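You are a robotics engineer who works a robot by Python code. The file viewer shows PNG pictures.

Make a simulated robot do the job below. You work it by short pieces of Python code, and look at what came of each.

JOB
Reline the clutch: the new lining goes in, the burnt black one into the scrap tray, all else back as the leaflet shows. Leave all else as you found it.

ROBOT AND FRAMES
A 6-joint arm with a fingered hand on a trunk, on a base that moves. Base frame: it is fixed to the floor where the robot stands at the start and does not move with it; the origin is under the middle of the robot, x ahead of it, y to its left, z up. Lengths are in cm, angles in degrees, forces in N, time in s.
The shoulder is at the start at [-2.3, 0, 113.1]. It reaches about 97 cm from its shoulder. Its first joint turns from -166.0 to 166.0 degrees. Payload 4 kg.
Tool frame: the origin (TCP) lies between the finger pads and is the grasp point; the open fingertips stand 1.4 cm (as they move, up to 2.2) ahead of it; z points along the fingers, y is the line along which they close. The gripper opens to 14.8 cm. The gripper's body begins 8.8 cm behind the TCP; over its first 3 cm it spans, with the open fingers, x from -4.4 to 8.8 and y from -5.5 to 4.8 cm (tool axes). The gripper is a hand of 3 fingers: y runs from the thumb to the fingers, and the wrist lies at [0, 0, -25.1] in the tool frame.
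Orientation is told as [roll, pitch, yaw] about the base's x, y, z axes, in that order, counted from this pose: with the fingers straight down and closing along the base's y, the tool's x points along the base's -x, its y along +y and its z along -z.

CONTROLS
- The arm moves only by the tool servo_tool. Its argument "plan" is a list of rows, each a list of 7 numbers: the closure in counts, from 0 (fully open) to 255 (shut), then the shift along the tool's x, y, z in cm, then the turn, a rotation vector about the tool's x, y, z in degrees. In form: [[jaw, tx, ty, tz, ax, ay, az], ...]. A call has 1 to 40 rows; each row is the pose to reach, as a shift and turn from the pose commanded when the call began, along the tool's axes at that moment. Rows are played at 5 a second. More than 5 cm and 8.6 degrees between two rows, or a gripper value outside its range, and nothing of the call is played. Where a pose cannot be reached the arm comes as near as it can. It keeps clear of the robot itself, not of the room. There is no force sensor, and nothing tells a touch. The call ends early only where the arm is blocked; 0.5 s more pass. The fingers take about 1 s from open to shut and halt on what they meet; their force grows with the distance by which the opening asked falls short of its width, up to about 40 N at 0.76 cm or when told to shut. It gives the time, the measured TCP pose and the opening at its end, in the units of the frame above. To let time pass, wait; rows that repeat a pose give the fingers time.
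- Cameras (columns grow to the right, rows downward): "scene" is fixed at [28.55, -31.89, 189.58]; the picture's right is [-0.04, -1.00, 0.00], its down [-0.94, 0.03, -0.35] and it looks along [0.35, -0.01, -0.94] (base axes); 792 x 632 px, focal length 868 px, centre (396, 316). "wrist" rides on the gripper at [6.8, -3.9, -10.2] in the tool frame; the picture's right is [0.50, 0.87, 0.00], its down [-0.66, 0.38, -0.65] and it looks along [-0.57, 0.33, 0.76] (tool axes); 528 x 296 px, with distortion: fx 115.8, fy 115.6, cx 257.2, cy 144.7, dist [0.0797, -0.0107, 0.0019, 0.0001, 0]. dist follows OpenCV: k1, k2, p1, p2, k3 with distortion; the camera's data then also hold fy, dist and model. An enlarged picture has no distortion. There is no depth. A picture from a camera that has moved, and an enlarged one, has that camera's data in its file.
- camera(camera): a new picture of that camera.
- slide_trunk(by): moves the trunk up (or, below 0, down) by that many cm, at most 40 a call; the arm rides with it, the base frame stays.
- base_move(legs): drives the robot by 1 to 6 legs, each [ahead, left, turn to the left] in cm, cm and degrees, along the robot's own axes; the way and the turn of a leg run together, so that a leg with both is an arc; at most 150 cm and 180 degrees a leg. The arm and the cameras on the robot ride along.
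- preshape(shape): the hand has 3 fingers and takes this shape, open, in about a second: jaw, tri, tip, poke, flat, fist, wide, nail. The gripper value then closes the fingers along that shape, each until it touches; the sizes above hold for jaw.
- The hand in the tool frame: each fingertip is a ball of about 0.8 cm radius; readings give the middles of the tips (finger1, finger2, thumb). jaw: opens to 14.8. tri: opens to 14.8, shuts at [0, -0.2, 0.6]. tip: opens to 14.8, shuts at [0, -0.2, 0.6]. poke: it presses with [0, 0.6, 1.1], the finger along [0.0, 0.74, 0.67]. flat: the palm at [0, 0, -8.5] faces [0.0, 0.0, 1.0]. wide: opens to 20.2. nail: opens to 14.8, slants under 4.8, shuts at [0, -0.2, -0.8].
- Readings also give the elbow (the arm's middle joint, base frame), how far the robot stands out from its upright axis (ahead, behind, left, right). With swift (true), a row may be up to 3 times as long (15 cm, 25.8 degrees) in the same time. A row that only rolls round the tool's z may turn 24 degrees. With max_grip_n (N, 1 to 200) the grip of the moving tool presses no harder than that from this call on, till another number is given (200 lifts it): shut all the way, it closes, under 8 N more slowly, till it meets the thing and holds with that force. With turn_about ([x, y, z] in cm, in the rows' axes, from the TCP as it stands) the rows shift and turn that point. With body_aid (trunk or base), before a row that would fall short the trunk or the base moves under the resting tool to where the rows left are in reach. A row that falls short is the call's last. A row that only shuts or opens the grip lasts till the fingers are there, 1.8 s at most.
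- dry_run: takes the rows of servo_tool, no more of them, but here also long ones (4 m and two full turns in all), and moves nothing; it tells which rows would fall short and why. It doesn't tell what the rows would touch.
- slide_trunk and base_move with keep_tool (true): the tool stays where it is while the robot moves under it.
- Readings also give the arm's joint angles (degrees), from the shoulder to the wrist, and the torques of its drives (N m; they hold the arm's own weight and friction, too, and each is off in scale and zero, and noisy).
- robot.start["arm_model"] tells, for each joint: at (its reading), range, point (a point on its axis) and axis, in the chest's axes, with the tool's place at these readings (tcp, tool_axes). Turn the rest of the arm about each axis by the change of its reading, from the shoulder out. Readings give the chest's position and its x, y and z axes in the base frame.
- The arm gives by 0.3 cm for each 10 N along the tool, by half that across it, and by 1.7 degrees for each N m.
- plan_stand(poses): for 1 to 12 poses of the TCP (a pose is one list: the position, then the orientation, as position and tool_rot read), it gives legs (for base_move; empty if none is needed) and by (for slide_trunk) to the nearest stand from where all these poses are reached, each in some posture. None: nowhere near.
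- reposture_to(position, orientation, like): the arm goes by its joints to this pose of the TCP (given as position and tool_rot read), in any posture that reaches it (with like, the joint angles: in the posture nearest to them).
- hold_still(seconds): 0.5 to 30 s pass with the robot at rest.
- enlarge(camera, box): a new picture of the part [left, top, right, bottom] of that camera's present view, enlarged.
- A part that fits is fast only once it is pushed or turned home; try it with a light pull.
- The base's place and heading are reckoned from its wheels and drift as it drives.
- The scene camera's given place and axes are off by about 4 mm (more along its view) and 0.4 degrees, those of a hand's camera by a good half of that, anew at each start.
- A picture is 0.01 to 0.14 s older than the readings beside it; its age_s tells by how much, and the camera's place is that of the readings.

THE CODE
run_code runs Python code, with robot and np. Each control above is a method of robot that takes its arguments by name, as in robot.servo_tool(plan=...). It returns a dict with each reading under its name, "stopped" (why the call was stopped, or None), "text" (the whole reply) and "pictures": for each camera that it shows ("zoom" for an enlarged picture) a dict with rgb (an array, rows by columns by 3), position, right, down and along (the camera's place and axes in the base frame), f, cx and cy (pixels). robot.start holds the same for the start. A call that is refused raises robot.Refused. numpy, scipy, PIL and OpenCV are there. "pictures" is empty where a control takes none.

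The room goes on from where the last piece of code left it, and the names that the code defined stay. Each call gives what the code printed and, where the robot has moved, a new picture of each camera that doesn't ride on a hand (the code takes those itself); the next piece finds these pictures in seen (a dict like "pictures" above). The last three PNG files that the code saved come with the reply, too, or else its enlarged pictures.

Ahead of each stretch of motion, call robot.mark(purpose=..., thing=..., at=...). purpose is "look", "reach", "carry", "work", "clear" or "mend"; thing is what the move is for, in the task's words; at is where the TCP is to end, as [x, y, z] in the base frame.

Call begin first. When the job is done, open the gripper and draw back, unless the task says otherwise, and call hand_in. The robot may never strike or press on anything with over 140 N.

Request:
begin()

```text
The code runs in /workdir/runs/start0.
t: 0.0
position: [24.13, -34.13, 104.2]
tool_rot: [0.0, 0.0, 0.1]
opening: 14.8
shape: jaw
fingertips: [[7.1, 4.05, 0.59], [-7.08, 4.13, 0.58], [-0.05, -8.17, 0.67]]
joint angles: [54.8, 11.4, 0.0, 113.2, 7.6, 51.3, -149.3]
joint torques: [1.6, -13.53, -0.16, -6.36, 0.1, -0.01, -0.05]
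elbow: [8.67, -9.42, 147.92]
trunk travel left (down, up): [-28.0, 3.7]
robot x, y, heading: [-0.01, -0.18, 0.1]
stands out: [32.3, 27.4, 36.8, 43.2]
chest position: [-5.22, 0.06, 113.42]
chest axes: [[0.9919, 0.0, -0.1271], [0.0, 1.0, 0.0], [0.1271, 0.0, 0.9919]]
at 0 s; pictures: scene
```

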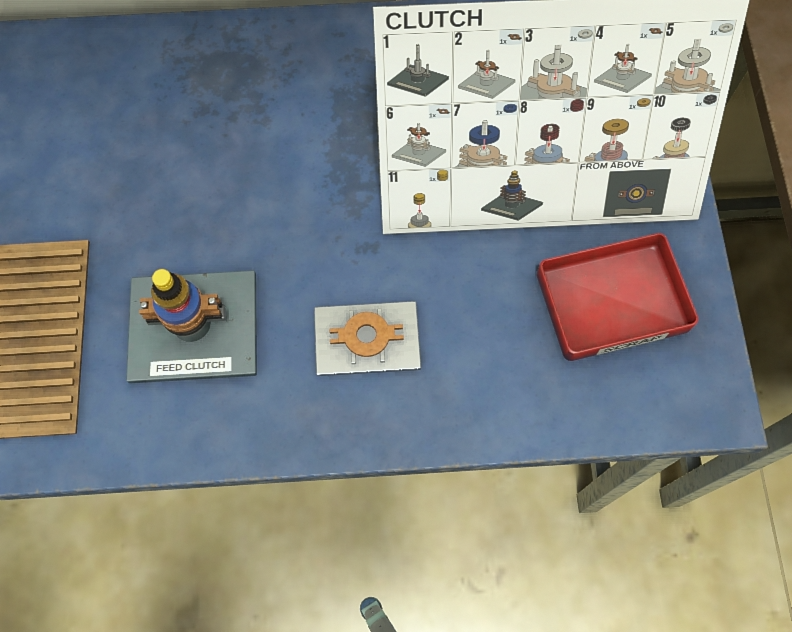

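```python
from PIL import Image
import json
print({k:v for k,v in robot.start.items() if k not in('pictures',)})
def sv(p,name):
    Image.fromarray(p['rgb']).save(name)
r=robot.enlarge(camera='scene',box=[375,0,560,120]); sv(r['pictures']['zoom'],'a.png')
r=robot.enlarge(camera='scene',box=[560,0,750,120]); sv(r['pictures']['zoom'],'b.png')
r=robot.enlarge(camera='scene',box=[115,250,270,390]); sv(r['pictures']['zoom'],'c.png')
print({k:v for k,v in r['pictures']['zoom'].items() if k!='rgb'}, r['pictures']['zoom']['rgb'].shape)
```

```text
{'stopped': None, 'text': 't: 0.0\nposition: [24.13, -34.13, 104.2]\ntool_rot: [0.0, 0.0, 0.1]\nopening: 14.8\nshape: jaw\nfingertips: [[7.1, 4.05, 0.59], [-7.08, 4.13, 0.58], [-0.05, -8.17, 0.67]]\njoint angles: [54.8, 11.4, 0.0, 113.2, 7.6, 51.3, -149.3]\njoint torques: [1.6, -13.53, -0.16, -6.36, 0.1, -0.01, -0.05]\nelbow: [8.67, -9.42, 147.92]\ntrunk travel left (down, up): [-28.0, 3.7]\nrobot x, y, heading: [-0.01, -0.18, 0.1]\nstands out: [32.3, 27.4, 36.8, 43.2]\nchest position: [-5.22, 0.06, 113.42]\nchest axes: [[0.9919, 0.0, -0.1271], [0.0, 1.0, 0.0], [0.1271, 0.0, 0.9919]]', 't': 0.0, 'position': [24.13, -34.13, 104.2], 'tool_rot': [0.0, 0.0, 0.1], 'opening': 14.8, 'shape': 'jaw', 'fingertips': [[7.1, 4.05, 0.59], [-7.08, 4.13, 0.58], [-0.05, -8.17, 0.67]], 'joint angles': [54.8, 11.4, 0.0, 113.2, 7.6, 51.3, -149.3], 'joint torques': [1.6, -13.53, -0.16, -6.36, 0.1, -0.01, -0.05], 'elbow': [8.67, -9.42, 147.92], 'trunk travel left (down, up)': [-28.0, 3.7], 'robot x, y, heading': [-0.01, -0.18, 0.1], 'stands out': [32.3, 27.4, 36.8, 43.2], 'chest position': [-5.22, 0.06, 113.42], 'chest axes': [[0.9919, 0.0, -0.1271], [0.0, 1.0, 0.0], [0.1271, 0.0, 0.9919]], 'arm_model': {'at': [54.79, 11.44, 0.0, 113.23, 7.63, 51.31, -149.33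], 'range': [[-164.0, 164.0], [-84.0, 118.0], [0.0, 0.0], [2.0, 147.0], [-164.0, 164.0], [-115.0, 115.0], [-172.0, 172.0]], 'point': [[3.0, 0.0, -16.75], [3.0, 0.0, 0.0], [4.28, -1.82, 11.01], [9.43, -9.11, 35.94], [15.92, -18.31, 32.78], [27.07, -34.1, 19.41], [27.96, -34.11, 12.47]], 'axis': [[0.0, 0.0, -1.0], [0.817, 0.5766, 0.0], [0.0, 0.0, 0.0], [0.817, 0.5766, 0.0], [0.4743, -0.6719, -0.5688], [0.8533, 0.5098, 0.1092], [0.1274, -0.0007, -0.9919]], 'slides': [False, False, False, False, False, False, False], 'tcp': [30.26, -34.12, -5.45], 'tool_axes': [[-0.9919, 0.0003, -0.1274], [0.0004, 1.0, -0.0007], [0.1274, -0.0007, -0.9919]]}}
{'position': array([ 28.55, -31.89, 189.58]), 'right': array([-0.0365, -0.9993,  0.    ]), 'down': array([-0.9358,  0.0342, -0.3508]), 'along': array([ 0.3506, -0.0128, -0.9364]), 'f': 3919.3, 'cx': 1314.7, 'cy': 297.9, 'age_s': 0.085} (632, 792, 3)
at 0 s; pictures: a.png, b.png, c.png
```

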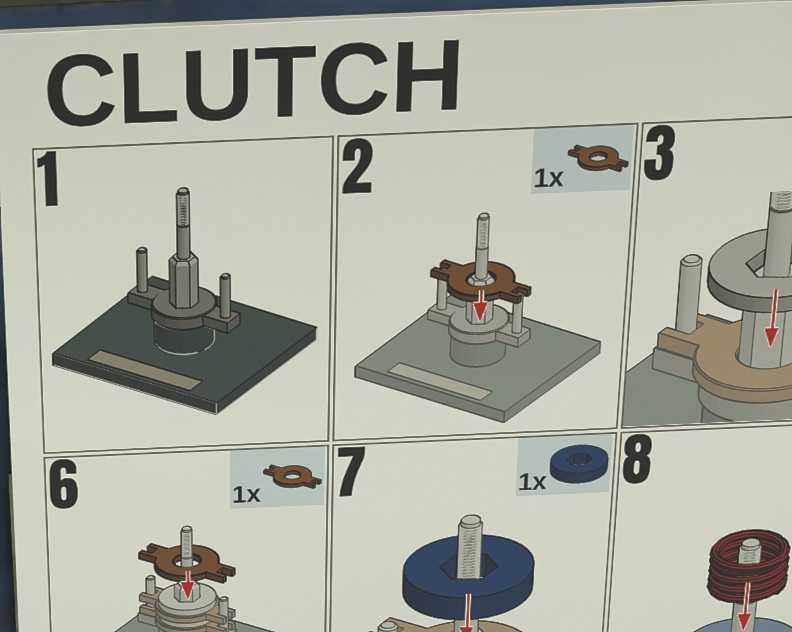

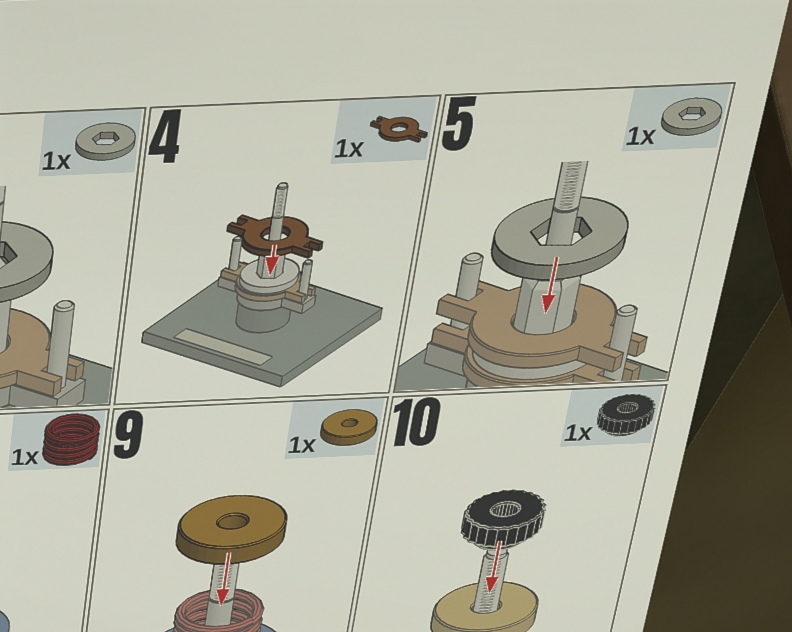

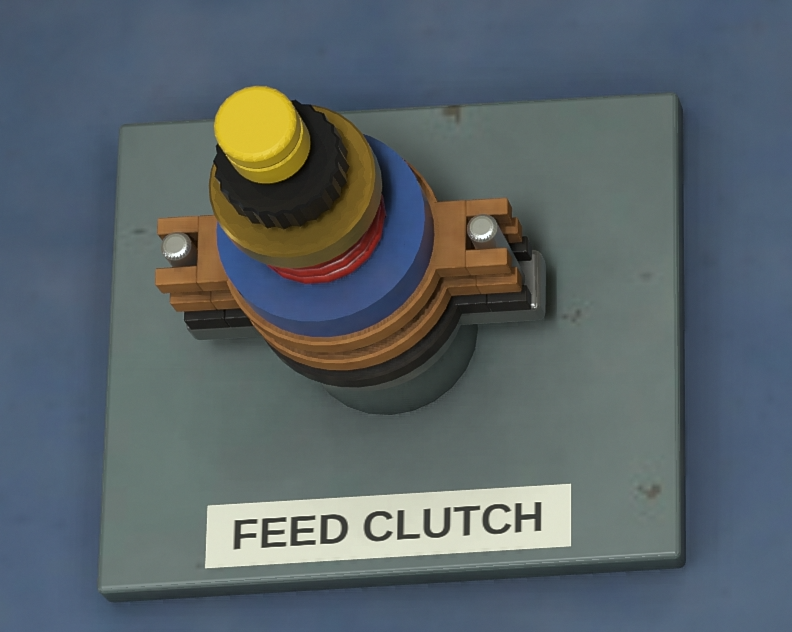

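```python
r=robot.enlarge(camera='scene',box=[380,95,560,235]); sv(r['pictures']['zoom'],'a.png')
r=robot.enlarge(camera='scene',box=[550,90,730,230]); sv(r['pictures']['zoom'],'b.png')
r=robot.enlarge(camera='scene',box=[305,290,430,385]); sv(r['pictures']['zoom'],'c.png')
```

```text
at 0 s; pictures: a.png, b.png, c.png
```

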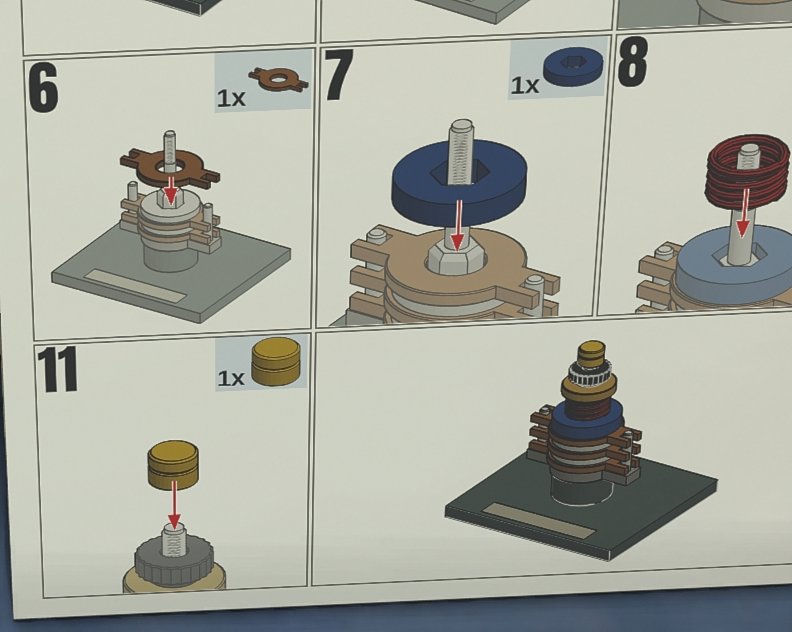

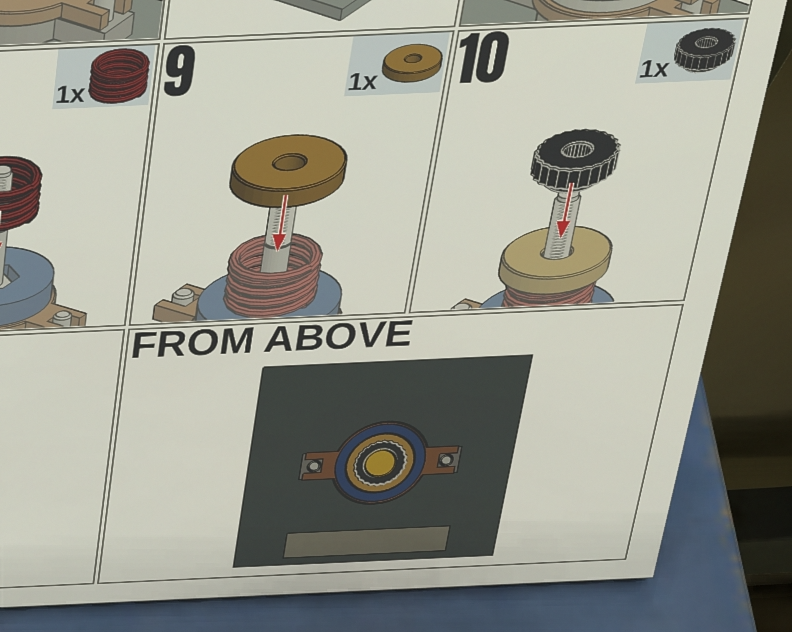

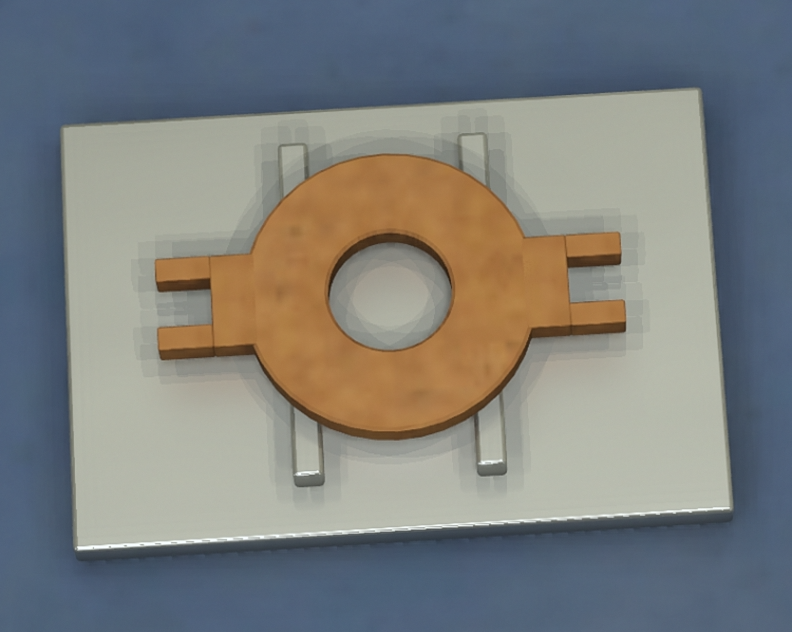

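```python
r=robot.enlarge(camera='scene',box=[0,225,270,445]); sv(r['pictures']['zoom'],'a.png')
r=robot.enlarge(camera='scene',box=[520,220,720,370]); sv(r['pictures']['zoom'],'b.png')
r=robot.camera(camera='wrist'); sv(r['pictures']['wrist'],'c.png')
print({k:v for k,v in r['pictures']['wrist'].items() if k!='rgb'})
print({k:v for k,v in robot.start['pictures']['scene'].items() if k!='rgb'})
```

```text
{'position': array([ 17.21, -38.08, 114.27]), 'right': array([-0.4995,  0.8664, -0.0013]), 'down': array([0.6545, 0.3782, 0.6547]), 'along': array([ 0.5677,  0.3261, -0.7559]), 'f': 115.8, 'cx': 257.2, 'cy': 144.7, 'fy': 115.6, 'dist': array([ 0.0797, -0.0107,  0.0019,  0.0001,  0.    ]), 'model': 'radial', 'age_s': 0.037}
{'position': array([ 28.55, -31.89, 189.58]), 'right': array([-0.0365, -0.9993,  0.    ]), 'down': array([-0.9358,  0.0342, -0.3508]), 'along': array([ 0.3506, -0.0128, -0.9364]), 'f': 868.2, 'cx': 396.0, 'cy': 316.0, 'age_s': 0.085}
at 0 s; pictures: a.png, b.png, c.png
```

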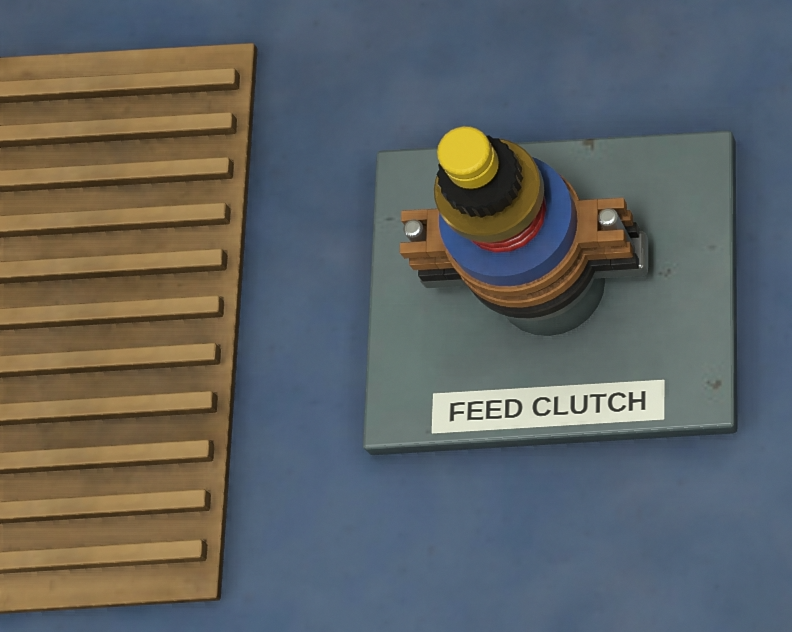

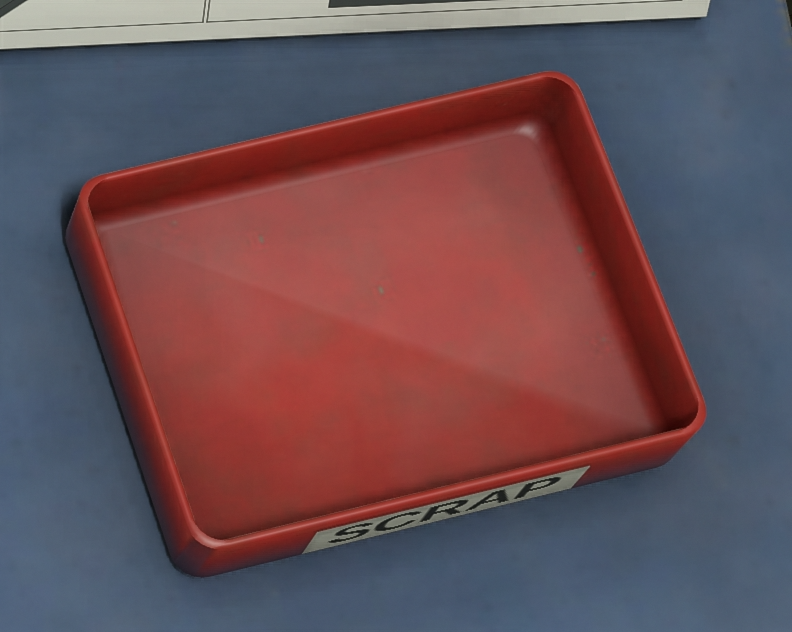

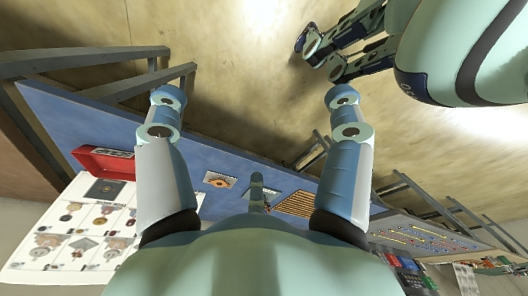

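```python
import cv2
from scipy.spatial.transform import Rotation as Rot
def ray(p,u,v):
    if 'dist' in p and p.get('dist') is not None and np.any(p['dist']):
        K=np.array([[p['f'],0,p['cx']],[0,p.get('fy',p['f']),p['cy']],[0,0,1]])
        x,y=cv2.undistortPointsIter(np.array([[[u,v]]],float),K,np.array(p['dist'],float),None,None,(3,100,1e-9))[0,0]
    else:
        x=(u-p['cx'])/p['f'];y=(v-p['cy'])/p.get('fy',p['f'])
    d=x*np.array(p['right'])+y*np.array(p['down'])+np.array(p['along'])
    return np.array(p['position'],float),d/np.linalg.norm(d)
def proj(p,X):
    X=np.atleast_2d(np.array(X,float))-np.array(p['position'])
    x=X@np.array(p['right']);y=X@np.array(p['down']);z=X@np.array(p['along'])
    x=x/z;y=y/z
    if 'dist' in p and p.get('dist') is not None and np.any(p['dist']):
        k1,k2,p1,p2,k3=p['dist'];r2=x*x+y*y;c=1+k1*r2+k2*r2**2+k3*r2**3
        x,y=x*c+2*p1*x*y+p2*(r2+2*x*x),y*c+p1*(r2+2*y*y)+2*p2*x*y
    return np.stack([p['f']*x+p['cx'],p.get('fy',p['f'])*y+p['cy']],-1)
def atz(p,u,v,z):
    o,d=ray(p,u,v);return o+d*(z-o[2])/d[2]
def tri(rays):
    A=np.zeros((3,3));b=np.zeros(3)
    for o,d in rays:
        M=np.eye(3)-np.outer(d,d);A+=M;b+=M@o
    X=np.linalg.solve(A,b)
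    return X,[float(np.linalg.norm(np.cross(X-o,d))) for o,d in rays]
def zoom(cam,box,name=None):
    p=robot.enlarge(camera=cam,box=[float(b) for b in box])['pictures']['zoom']
    if name: sv(p,name)
    return p
W0=zoom('wrist',[190,160,280,210],'a.png')
W1=zoom('wrist',[240,175,330,225],'b.png')
W2=zoom('wrist',[60,135,150,185],'c.png')
for w in (W0,W1,W2): print({k:v for k,v in w.items() if k!='rgb'},w['rgb'].shape)
```

```text
{'position': array([ 17.21, -38.08, 114.27]), 'right': array([-0.4995,  0.8664, -0.0013]), 'down': array([0.6545, 0.3782, 0.6547]), 'along': array([ 0.5677,  0.3261, -0.7559]), 'f': 693.1, 'cx': 392.0, 'cy': -86.7, 'age_s': 0.037} (296, 528, 3)
{'position': array([ 17.21, -38.08, 114.27]), 'right': array([-0.4995,  0.8664, -0.0013]), 'down': array([0.6545, 0.3782, 0.6547]), 'along': array([ 0.5677,  0.3261, -0.7559]), 'f': 699.1, 'cx': 103.0, 'cy': -174.0, 'age_s': 0.037} (296, 528, 3)
{'position': array([ 17.21, -38.08, 114.27]), 'right': array([-0.4995,  0.8664, -0.0013]), 'down': array([0.6545, 0.3782, 0.6547]), 'along': array([ 0.5677,  0.3261, -0.7559]), 'f': 727.5, 'cx': 1131.0, 'cy': 58.6, 'age_s': 0.037} (296, 528, 3)
at 0 s; pictures: a.png, b.png, c.png
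```

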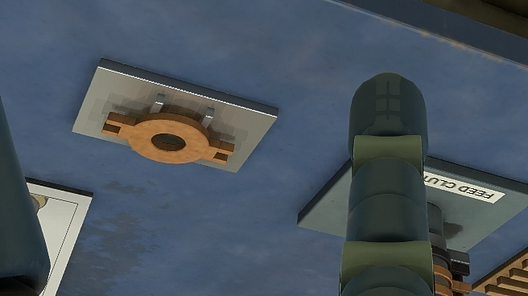

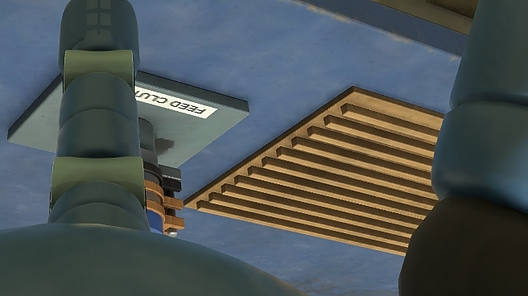

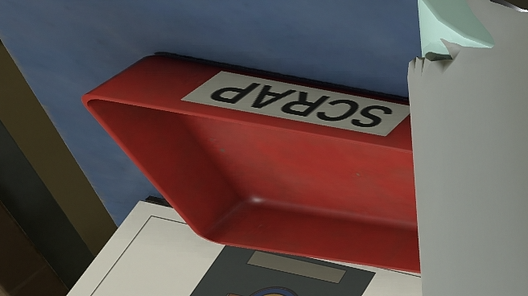

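```python
S0=robot.start['pictures']['scene']
SL=zoom('scene',[305,290,430,385]); SC=zoom('scene',[115,250,270,390]); SR=zoom('scene',[0,225,270,445]); ST=zoom('scene',[520,220,720,370])
np.set_printoptions(precision=2,suppress=True)
for n,a,b in [('pad NR',(733,510),(98,66)),('pad NL',(76,549),(277,116)),('pad FL',(62,126),(237,172)),('pad FR',(701,88),(72,131)),('lin c',(390,290),(168,143))]:
    print(n,tri([ray(SL,*a),ray(W0,*b)]))
print('base FR',tri([ray(SC,679,94),ray(W0,297,226)]))
print('base NL',tri([ray(SC,100,590),ray(W1,248,112)]))
print('rack NR',tri([ray(SR,218,597),ray(W1,354,90)]))
print('rack FR',tri([ray(SR,254,43),ray(W1,184,206)]))
print('tray NR',tri([ray(ST,700,425),ray(W2,84,98)]))
```

```text
pad NR (array([ 60.38, -36.13,  85.72]), [0.00823141933488917, 0.00823141933487818])
pad NL (array([ 60.1 , -23.16,  85.53]), [0.007409008843665193, 0.007409008843668074])
pad FL (array([ 68.98, -22.85,  85.63]), [0.09430596535426204, 0.09430596535425756])
pad FR (array([ 69.31, -35.83,  85.75]), [0.07649969014994244, 0.07649969014995622])
lin c (array([ 64.67, -29.5 ,  87.26]), [0.02401439667195665, 0.024014396671950895])
base FR (array([ 74.13, -15.14,  86.17]), [0.14730607180559943, 0.14730607180559094])
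base NL (array([60.03,  0.47, 85.73]), [0.06885925486214144, 0.0688592548621403])
rack NR (array([53.73,  6.48, 85.1 ]), [0.16021774415384418, 0.1602177441538363])
rack FR (array([79.61,  7.18, 85.48]), [0.2434747630211646, 0.24347476302117596])
tray NR (array([ 64.17, -70.26,  88.73]), [0.16959475049475708, 0.16959475049474088])
at 0 s; pictures: 015_zoom.png, 016_zoom.png, 017_zoom.png
```

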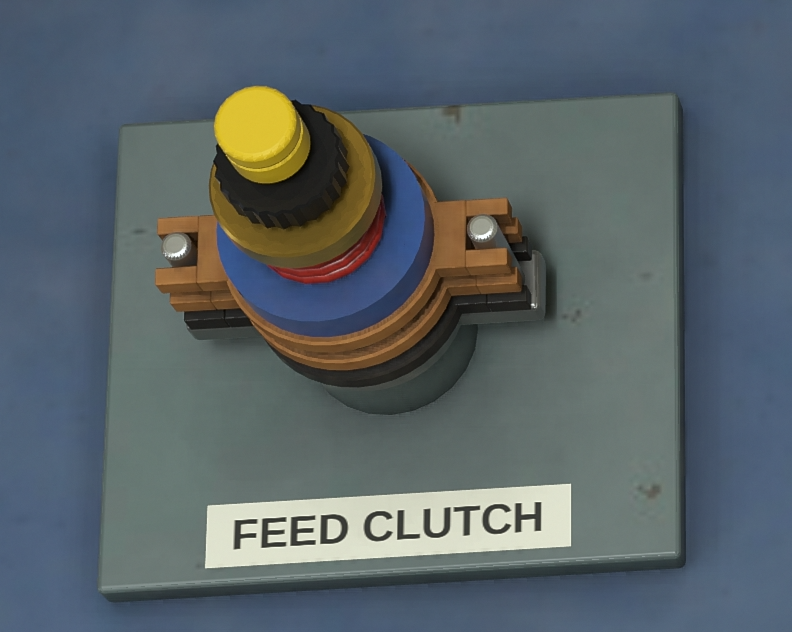

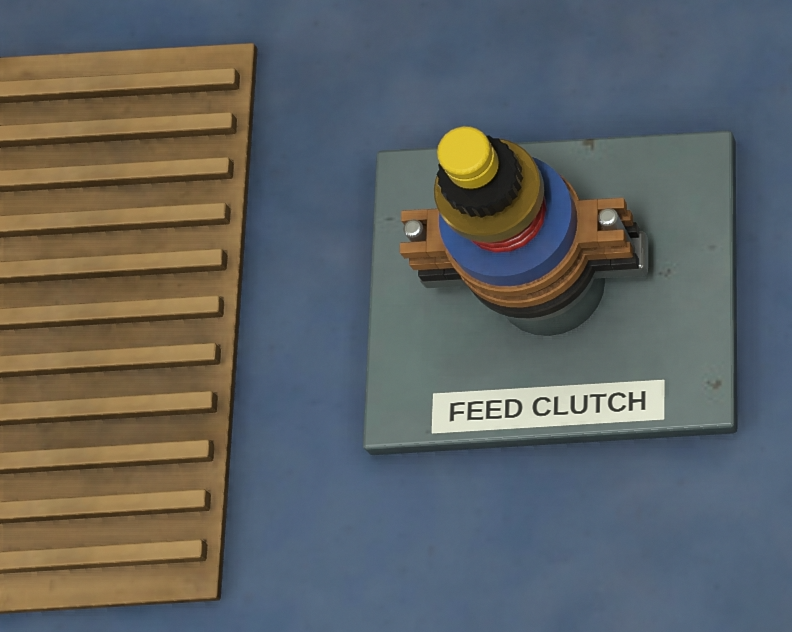

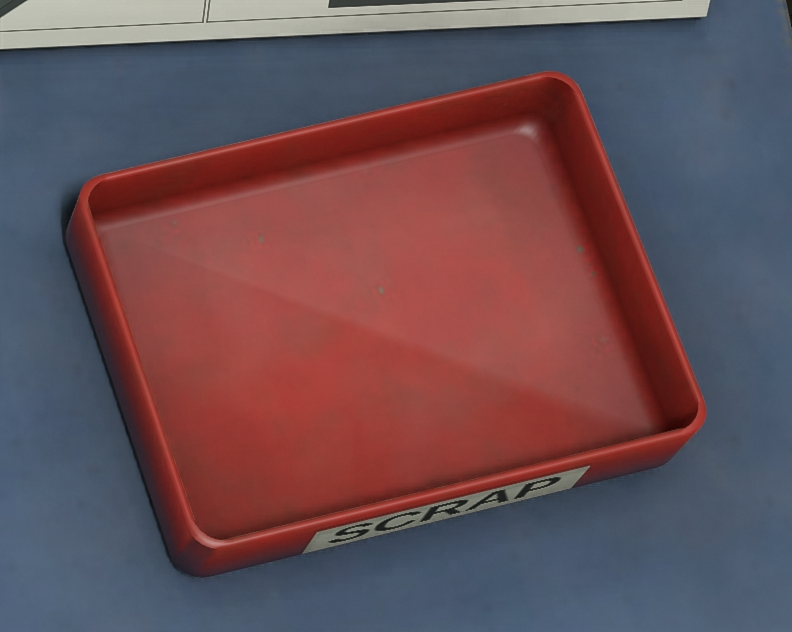

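```python
for n,a in [('FL',(120,126)),('FR',(679,94)),('NR',(683,553)),('NL',(100,590))]:
    print(n,atz(SC,*a,86.0))
c=np.mean([atz(SC,*a,86.0) for a in [(120,126),(679,94),(683,553),(100,590)]],0);print(c)
SZ=zoom('scene',[130,260,240,348]); 
im=Image.fromarray(SZ['rgb']).resize((1584,1264),Image.LANCZOS); im.save('a.png')
for n,a in [('l',(155,262)),('l2',(160,352)),('r',(620,233)),('r2',(625,322)),('top',(388,154)),('bot',(392,431)),('hl',(326,293)),('hr',(455,287))]:
    print(n,atz(SL,*a,87.2))
for i,a in enumerate([(235,76),(231,120),(227,165),(224,211),(222,257),(219,303),(215,351),(212,399),(208,447),(206,497),(202,547)]):
    print(atz(SR,*a,86.2))
W3=zoom('wrist',[250,190,290,215],'b.png')
```

```text
FL [73.85  0.76 86.  ]
FR [ 74.26 -15.25  86.  ]
NR [ 60.47 -15.64  86.  ]
NL [59.99  0.34 86.  ]
[67.14 -7.45 86.  ]
l [ 65.45 -24.9   87.2 ]
l2 [ 63.57 -24.98  87.2 ]
r [ 65.73 -34.11  87.2 ]
r2 [ 63.86 -34.13  87.2 ]
top [ 67.57 -29.56  87.2 ]
bot [ 61.78 -29.49  87.2 ]
hl [ 64.68 -28.26  87.2 ]
hr [ 64.71 -30.81  87.2 ]
[77.77  7.44 86.2 ]
[75.58  7.42 86.2 ]
[73.37  7.4  86.2 ]
[71.14  7.33 86.2 ]
[68.95  7.22 86.2 ]
[66.78  7.15 86.2 ]
[64.55  7.12 86.2 ]
[62.35  7.04 86.2 ]
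[60.19  7.01 86.2 ]
[57.96  6.89 86.2 ]
[55.77  6.85 86.2 ]
at 0 s; pictures: a.png, b.png
```

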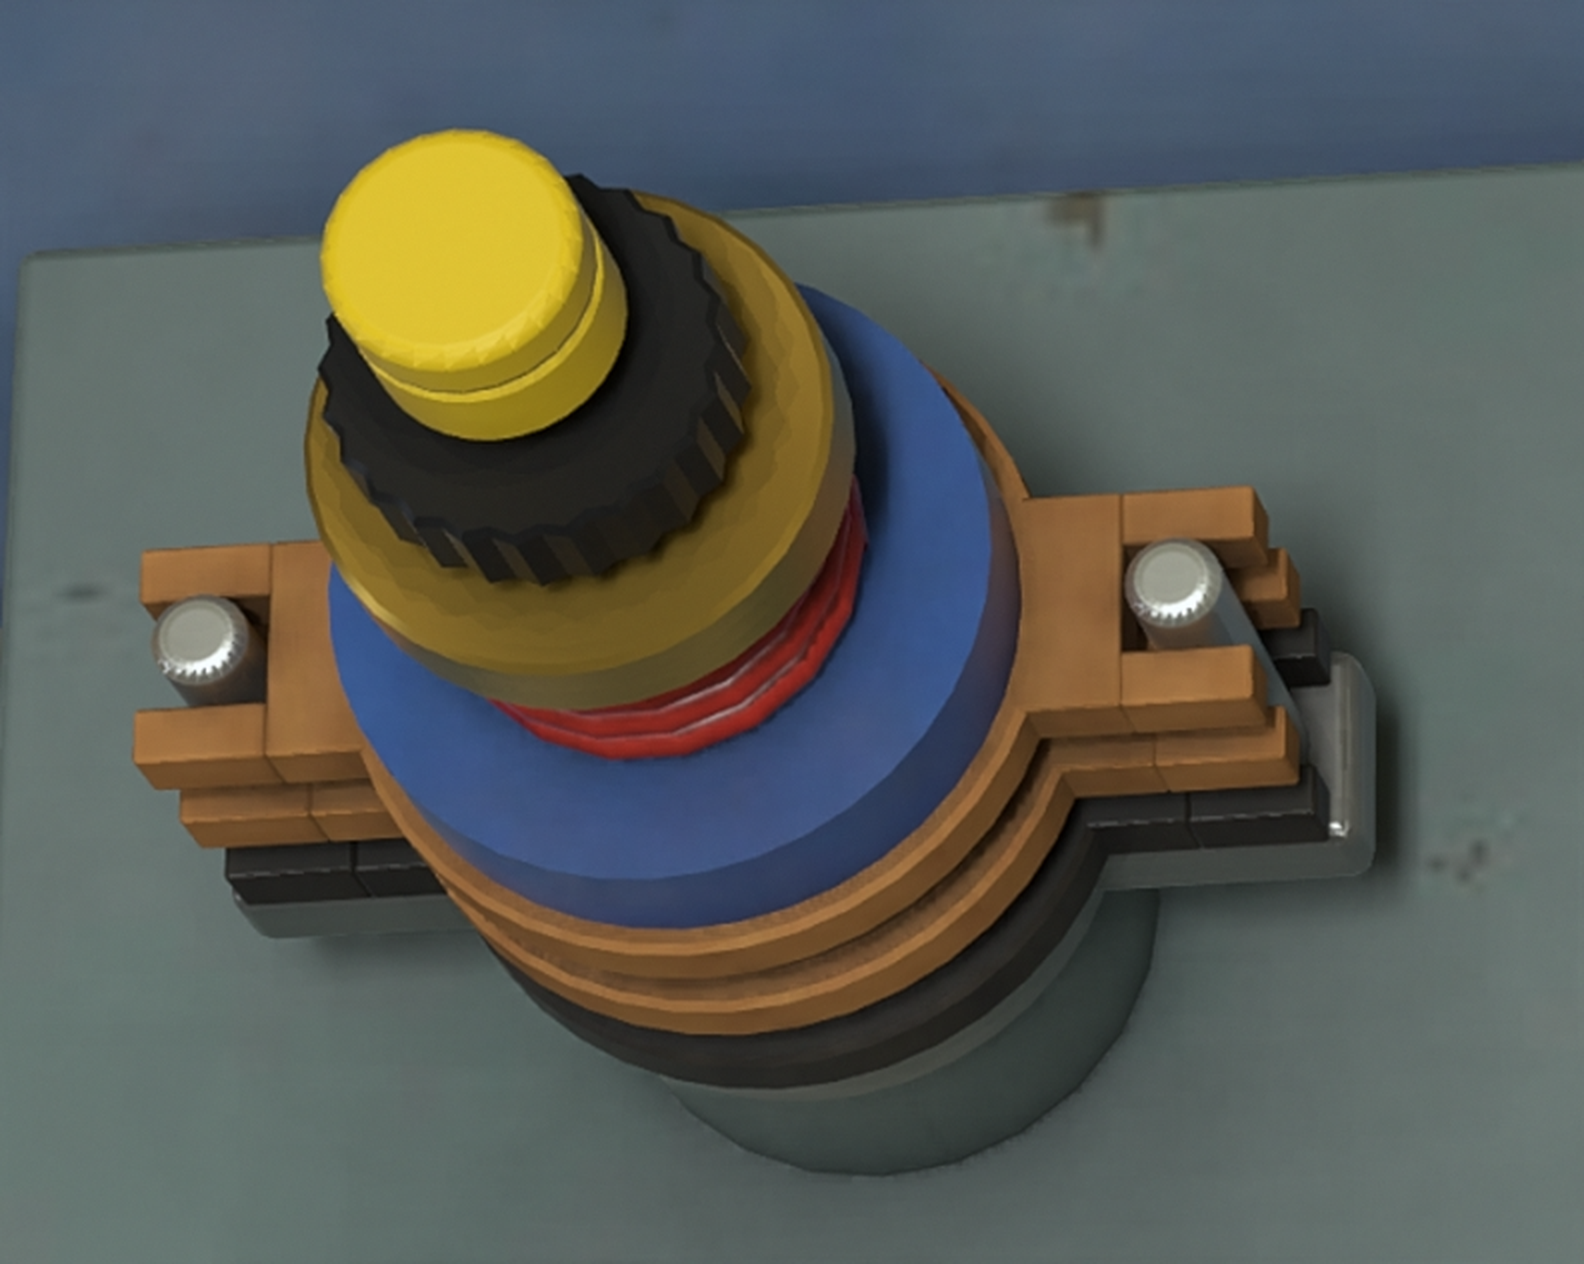

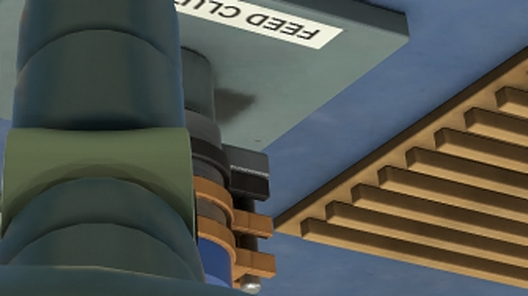

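```python
from scipy.optimize import least_squares
def fitc(p,pts,z,s=1.0):
    P=np.array([atz(p,u/s,v/s,z)[:2] for u,v in pts])
    r=least_squares(lambda q:np.linalg.norm(P-q[:2],axis=1)-q[2],[*P.mean(0),2]);return r.x,np.abs(r.fun).max()
def fitz(p,pts,ax,s=1.0,z0=92):
    def f(q):
        P=np.array([atz(p,u/s,v/s,q[0])[:2] for u,v in pts]);return np.linalg.norm(P-ax,axis=1)-q[1]
    r=least_squares(f,[z0,2]);return r.x,np.abs(r.fun).max()
q,e=fitc(SZ,[(870,1175),(1158,920),(1090,1083),(700,1119),(980,1154),(780,1162),(1140,1005)],86,2);print(q,e)
ax=q[:2]
C={'captop':[(322,260),(455,130),(590,245),(455,370),(360,335),(550,335),(360,172),(545,158)],
'capbot':[(500,440),(626,310),(590,398),(420,415)],
'nuttop':[(580,175),(670,220),(715,290),(700,410),(620,490),(520,527),(420,518),(345,455),(320,370)],
'washtop':[(305,450),(345,575),(470,660),(560,674),(700,635),(800,530),(832,420),(790,280),(700,210)],
'washbot':[(570,710),(700,680),(800,590),(855,450),(470,690)],
'springbot':[(630,760),(750,728),(830,650),(866,530),(540,738)],
'bluetop':[(330,610),(370,740),(470,833),(640,877),(800,840),(930,730),(990,560),(940,390),(810,288)],
'bluebot':[(670,928),(850,882),(970,765),(1020,590),(500,885)],
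'l3top':[(680,953),(860,905),(1000,755),(480,895)],
}
for k,v in C.items(): print(k,fitz(SZ,v,ax,2))
def ctr_h(p,a,b,ax,s=2):
    r=least_squares(lambda q:(atz(p,a[0]/s,a[1]/s,q[0])[:2]+atz(p,b[0]/s,b[1]/s,q[0])[:2])/2-ax,[92]);z=r.x[0]
    return z,r.fun,atz(p,a[0]/s,a[1]/s,z),atz(p,b[0]/s,b[1]/s,z)
print('pins',ctr_h(SZ,(198,637),(1170,578),ax))
print('l3',ctr_h(SZ,(135,752),(1254,487),ax))
print('l3',ctr_h(SZ,(142,551),(1252,694),ax))
print('l2',ctr_h(SZ,(181,815),(1285,549),ax))
print('l1',ctr_h(SZ,(227,872),(1316,609),ax))
```

```text
[67.17 -7.37  2.38] 0.025858260226638397
captop (array([101.15,   1.02]), np.float64(0.042592224422118075))
capbot (array([89.1 ,  4.75]), np.float64(0.4078256828784932))
nuttop (array([99.21,  1.55]), np.float64(0.042213812923127536))
washtop (array([97.52,  2.09]), np.float64(0.035322656326362))
washbot (array([96.79,  2.1 ]), np.float64(0.04554000526302815))
springbot (array([94.77,  1.75]), np.float64(0.0390861421038704))
bluetop (array([94.48,  2.7 ]), np.float64(0.03240453026998669))
bluebot (array([93.26,  2.69]), np.float64(0.02990734893532032))
l3top (array([93.14,  2.85]), np.float64(0.05043425475227847))
pins (np.float64(93.64959721782405), array([-0.01,  0.02]), array([67.03, -3.35, 93.65]), array([ 67.27, -11.35,  93.65]))
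l3 (np.float64(93.34079453098398), array([ 0.  , -0.01]), array([66.16, -2.8 , 93.34]), array([ 68.18, -11.95,  93.34]))
l3 (np.float64(93.29481251318889), array([-0.01,  0.01]), array([67.96, -2.73, 93.29]), array([ 66.35, -11.99,  93.29]))
l2 (np.float64(91.92013075594653), array([-0.,  0.]), array([66.13, -2.8 , 91.92]), array([ 68.19, -11.94,  91.92]))
l1 (np.float64(90.53131480125532), array([-0.,  0.]), array([66.14, -2.81, 90.53]), array([ 68.19, -11.94,  90.53]))
at 0 s; pictures: none, as the robot has not moved
```

```python
Wa=zoom('wrist',[110,70,230,150],'a.png'); Wb=zoom('wrist',[290,70,410,150],'b.png'); Sa=zoom('scene',[330,570,420,632],'c.png')
R0=np.diag([-1.,1,-1])
def Rof(rpy): return Rot.from_euler('xyz',rpy,degrees=True).as_matrix()@R0
def rpyof(R): return Rot.from_matrix(R@R0).as_euler('xyz',degrees=True)
cmd={'p':np.array(robot.start['position']),'R':Rof(robot.start['tool_rot']),'j':0}
def row(p,R,j):
    return [float(j),*map(float,cmd['R'].T@(np.array(p)-cmd['p'])),*map(float,Rot.from_matrix(cmd['R'].T@R).as_rotvec(degrees=True))]
for tgt,yaw in [((67.2,-7.4,101),31.6),((67.2,-7.4,90),31.6),((64.7,-29.5,87),31.6),((68,-58,88),31.6),((68,-58,88),-30),((60,12,87),31.6),((74,28,87),31.6)]:
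    r=robot.dry_run(plan=[row((*tgt[:2],112),Rof([0,0,yaw]),0),row(tgt,Rof([0,0,yaw]),0)]);print(tgt,yaw,r['text'])
print(atz(ST,380,330,85.3),[atz(ST,*a,88.7) for a in [(90,180),(570,72),(705,425),(205,548)]])
```

```text
(67.2, -7.4, 101) 31.6 would fall short: row 1, 2 (row 1: the arm is stretched; short by 1.9 cm and 1.0 degrees; another posture of the arm reaches the last pose; with body_aid the robot looks for a place from which the rows are in reach)
fingertips at the last pose, as now bent (base frame): [[59.0, -7.7, 100.4], [71.1, -0.3, 100.4], [71.5, -14.5, 100.4]]
(67.2, -7.4, 90) 31.6 would fall short: row 1 (row 1: the arm is stretched; short by 1.9 cm and 1.0 degrees; another posture of the arm reaches the last pose; with body_aid the robot looks for a place from which the rows are in reach)
fingertips at the last pose, as now bent (base frame): [[59.0, -7.7, 89.4], [71.1, -0.3, 89.4], [71.5, -14.5, 89.4]]
(64.7, -29.5, 87) 31.6 would fall short: row 1, 2 (row 1: the arm is stretched; short by 5.3 cm and 4.0 degrees; no clear posture reaches the last pose from here; it does with the base 10.0 cm ahead and 0.0 to the left; it does with the tool turned by [-4.0, -15.0, 0.0] degrees about the base axes; with body_aid the robot looks for a place from which the rows are in reach)
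fingertips at the last pose, as now bent (base frame): [[56.4, -29.8, 86.4], [68.6, -22.4, 86.4], [68.9, -36.6, 86.4]]
(68, -58, 88) 31.6 would fall short: row 1, 2 (row 1: the arm is stretched; short by 22.5 cm and 14.0 degrees; no clear posture reaches the last pose from here; it does with the base 21.2 cm ahead and -21.2 to the left; with body_aid the robot looks for a place from which the rows are in reach)
fingertips at the last pose, as now bent (base frame): [[59.7, -58.3, 87.4], [71.8, -50.9, 87.4], [72.2, -65.1, 87.4]]
(68, -58, 88) -30 would fall short: row 1, 2 (row 1: the arm is stretched; short by 22.5 cm and 13.0 degrees; no clear posture reaches the last pose from here; it does with the base 21.2 cm ahead and -21.2 to the left; with body_aid the robot looks for a place from which the rows are in reach)
fingertips at the last pose, as now bent (base frame): [[63.8, -51.0, 87.4], [76.1, -58.1, 87.4], [63.8, -65.2, 87.4]]
(60, 12, 87) 31.6 every row is in reach
fingertips at the last pose, as now bent (base frame): [[51.8, 11.7, 86.4], [63.9, 19.1, 86.4], [64.3, 4.9, 86.4]]
(74, 28, 87) 31.6 would fall short: row 1, 2 (row 1: the arm is stretched; short by 15.1 cm and 6.0 degrees; no clear posture reaches the last pose from here; it does with the base 20.0 cm ahead and 0.0 to the left; with body_aid the robot looks for a place from which the rows are in reach)
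fingertips at the last pose, as now bent (base frame): [[65.9, 27.7, 86.4], [78.0, 35.1, 86.3], [78.3, 20.9, 86.4]]
[ 68.97 -61.81  85.3 ] [array([ 73.15, -52.18,  88.7 ]), array([ 76.41, -68.13,  88.7 ]), array([ 64.1 , -70.58,  88.7 ]), array([ 60.64, -54.54,  88.7 ])]
at 0 s; pictures: scene, a.png, b.png, c.png
```

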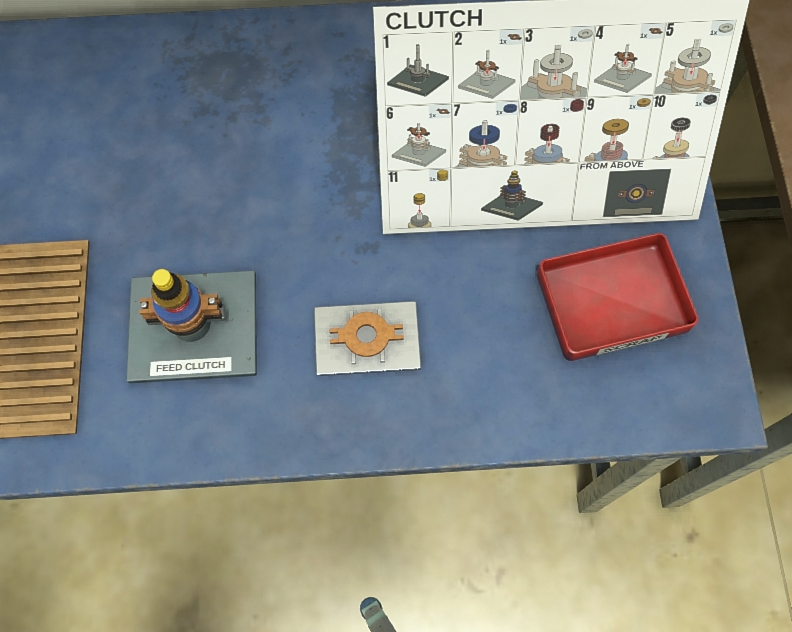

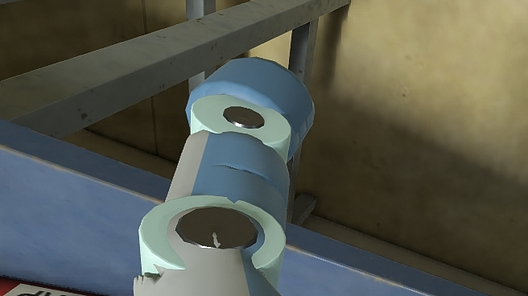

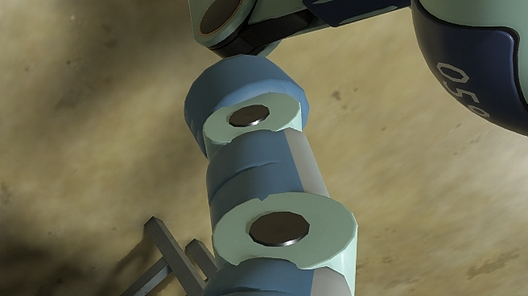

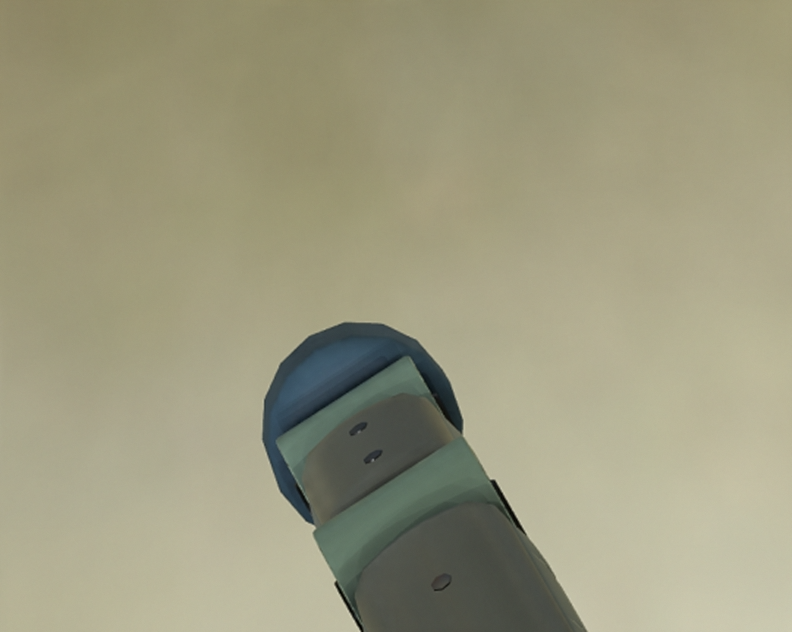

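```python
print([atz(S0,*a,85) for a in [(0,497),(400,472),(766,446)]])
poses=[[67.2,-7.4,108,0,0,31.6],[67.2,-7.4,90,0,0,31.6],[64.7,-29.5,87,0,0,31.6],[68,-60,89,0,0,0],[68,-60,96,0,0,0],[58,12,87,0,0,31.6],[72,22,87,0,0,31.6],[72,22,100,0,0,31.6]]
r=robot.plan_stand(poses=poses);print(r['text'])
AM=robot.start['arm_model']
def fk(q,chp,chA):
    T=np.eye(4)
    for i in range(7):
        a=np.array(AM['axis'][i],float)
        if not a.any(): continue
        R=Rot.from_rotvec(a/np.linalg.norm(a)*np.radians(q[i]-AM['at'][i])).as_matrix();p=np.array(AM['point'][i])
        M=np.eye(4);M[:3,:3]=R;M[:3,3]=p-R@p;T=T@M
    p=T[:3,:3]@np.array(AM['tcp'])+T[:3,3];R=T[:3,:3]@np.array(AM['tool_axes']).T
    A=np.array(chA).T
    return np.array(chp)+A@p,A@R
def ik(p,R,q0,chp,chA):
    idx=[0,1,3,4,5,6]
    def f(x):
        q=np.array(q0,float);q[idx]=x;pp,RR=fk(q,chp,chA)
        return np.r_[pp-p,Rot.from_matrix(RR@R.T).as_rotvec(degrees=True)*0.3]
    r=least_squares(f,np.array(q0,float)[idx]);q=np.array(q0,float);q[idx]=r.x
    return q,np.abs(r.fun).max()
s=robot.start
print(fk(s['joint angles'],s['chest position'],s['chest axes']))
for off in [(15,-12),(18,-15),(18,-18)]:
    chp=np.array(s['chest position'])+[*off,0];print(off)
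    for P in poses:
        print('  ',P,ik(np.array(P[:3]),Rof(P[3:]),s['joint angles'],chp,s['chest axes']))
Wc=zoom('wrist',[280,0,528,140],'a.png');Wd=zoom('wrist',[0,0,280,160],'b.png');We=zoom('wrist',[265,175,345,230],'c.png')
```

```text
[array([46.38, 14.74, 85.  ]), array([ 47.62, -33.07,  85.  ]), array([ 49.16, -77.74,  85.  ])]
legs: [[37.5, -15.0, 0.0]]
by: -10.0
(array([ 24.11, -34.09, 104.21]), array([[-1.,  0.,  0.],
       [ 0.,  1., -0.],
       [-0., -0., -1.]]))
(15, -12)
   [67.2, -7.4, 108, 0, 0, 31.6] (array([  -5.04,   21.93,    0.  ,   85.18,   -0.7 ,   65.62, -116.31]), np.float64(8.242295734817162e-13))
   [67.2, -7.4, 90, 0, 0, 31.6] (array([  -4.82,   35.77,    0.  ,   94.09,   -0.9 ,   42.87, -116.15]), np.float64(3.595346242946107e-12))
   [64.7, -29.5, 87, 0, 0, 31.6] (array([  18.78,   39.46,    0.  ,   93.67,    3.65,   40.01, -143.03]), np.float64(1.6230217170232208e-10))
   [68, -60, 89, 0, 0, 0] (array([  41.32,   77.9 ,    0.  ,   12.08,    4.85,   83.25, -131.55]), np.float64(0.29229489766306527))
   [68, -60, 96, 0, 0, 0] (array([  41.8 ,   72.41,    0.  ,   12.08,    4.88,   88.09, -131.56]), np.float64(0.44496573652184906))
   [58, 12, 87, 0, 0, 31.6] (array([ -28.01,   36.07,    0.  ,  102.16,  174.09,  -35.47, -268.96]), np.float64(4.645897091237105e-11))
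   [72, 22, 87, 0, 0, 31.6] (array([-29.95,  60.05,   0.  ,  50.94,  -4.1 ,  62.73, -89.97]), np.float64(3.126388037344441e-13))
   [72, 22, 100, 0, 0, 31.6] (array([-30.66,  51.82,   0.  ,  45.62,  -3.83,  76.31, -90.23]), np.float64(4.320099833421409e-12))
(18, -15)
   [67.2, -7.4, 108, 0, 0, 31.6] (array([  -8.84,   18.08,    0.  ,   91.53,   -1.25,   63.19, -112.26]), np.float64(2.1671553440683056e-12))
   [67.2, -7.4, 90, 0, 0, 31.6] (array([  -8.44,   32.84,    0.  ,  100.28,   -1.68,   39.67, -111.93]), np.float64(1.1972645097557688e-10))
   [64.7, -29.5, 87, 0, 0, 31.6] (array([  16.66,   35.39,    0.  ,  102.44,    3.62,   35.22, -141.08]), np.float64(2.6183499812759692e-11))
   [68, -60, 89, 0, 0, 0] (array([  41.08,   60.91,    0.  ,   47.37,    5.23,   66.3 , -132.96]), np.float64(7.815970093361102e-14))
   [68, -60, 96, 0, 0, 0] (array([  41.58,   56.33,    0.  ,   44.89,    5.05,   73.37, -132.79]), np.float64(4.263256414560601e-14))
   [58, 12, 87, 0, 0, 31.6] (array([-32.66,  35.28,   0.  , 104.57,  -7.01,  34.19, -83.34]), np.float64(3.33244543071487e-12))
   [72, 22, 87, 0, 0, 31.6] (array([-33.45,  58.17,   0.  ,  55.4 ,  -4.62,  60.4 , -86.08]), np.float64(1.4210854715202004e-14))
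   [72, 22, 100, 0, 0, 31.6] (array([-34.24,  49.53,   0.  ,  50.6 ,  -4.27,  73.87, -86.38]), np.float64(6.269658570090542e-09))
(18, -18)
   [67.2, -7.4, 108, 0, 0, 31.6] (array([ -12.26,   18.91,    0.  ,   90.32,   -1.73,   63.65, -108.66]), np.float64(3.686579930217704e-10))
   [67.2, -7.4, 90, 0, 0, 31.6] (array([ -11.72,   33.49,    0.  ,   99.09,   -2.29,   40.3 , -108.22]), np.float64(7.105427357601002e-14))
   [64.7, -29.5, 87, 0, 0, 31.6] (array([  13.36,   34.51,    0.  ,  104.16,    2.99,   34.26, -137.32]), np.float64(6.997424861765467e-11))
   [68, -60, 89, 0, 0, 0] (array([  39.14,   56.45,    0.  ,   56.32,    5.23,   61.65, -131.39]), np.float64(2.842170943040401e-14))
   [68, -60, 96, 0, 0, 0] (array([  39.63,   51.48,    0.  ,   54.3 ,    4.99,   68.65, -131.21]), np.float64(7.085731112965732e-09))
   [58, 12, 87, 0, 0, 31.6] (array([-35.46,  37.16,   0.  , 100.84,  -7.16,  36.26, -80.57]), np.float64(4.666489417104458e-11))
   [72, 22, 87, 0, 0, 31.6] (array([-35.54,  62.11,   0.  ,  47.43,  -4.69,  64.58, -84.26]), np.float64(1.0302869668521453e-13))
   [72, 22, 100, 0, 0, 31.6] (array([-36.35,  54.25,   0.  ,  41.56,  -4.41,  78.33, -84.57]), np.float64(2.4868995751603507e-14))
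at 0 s; pictures: scene, a.png, b.png, c.png
```

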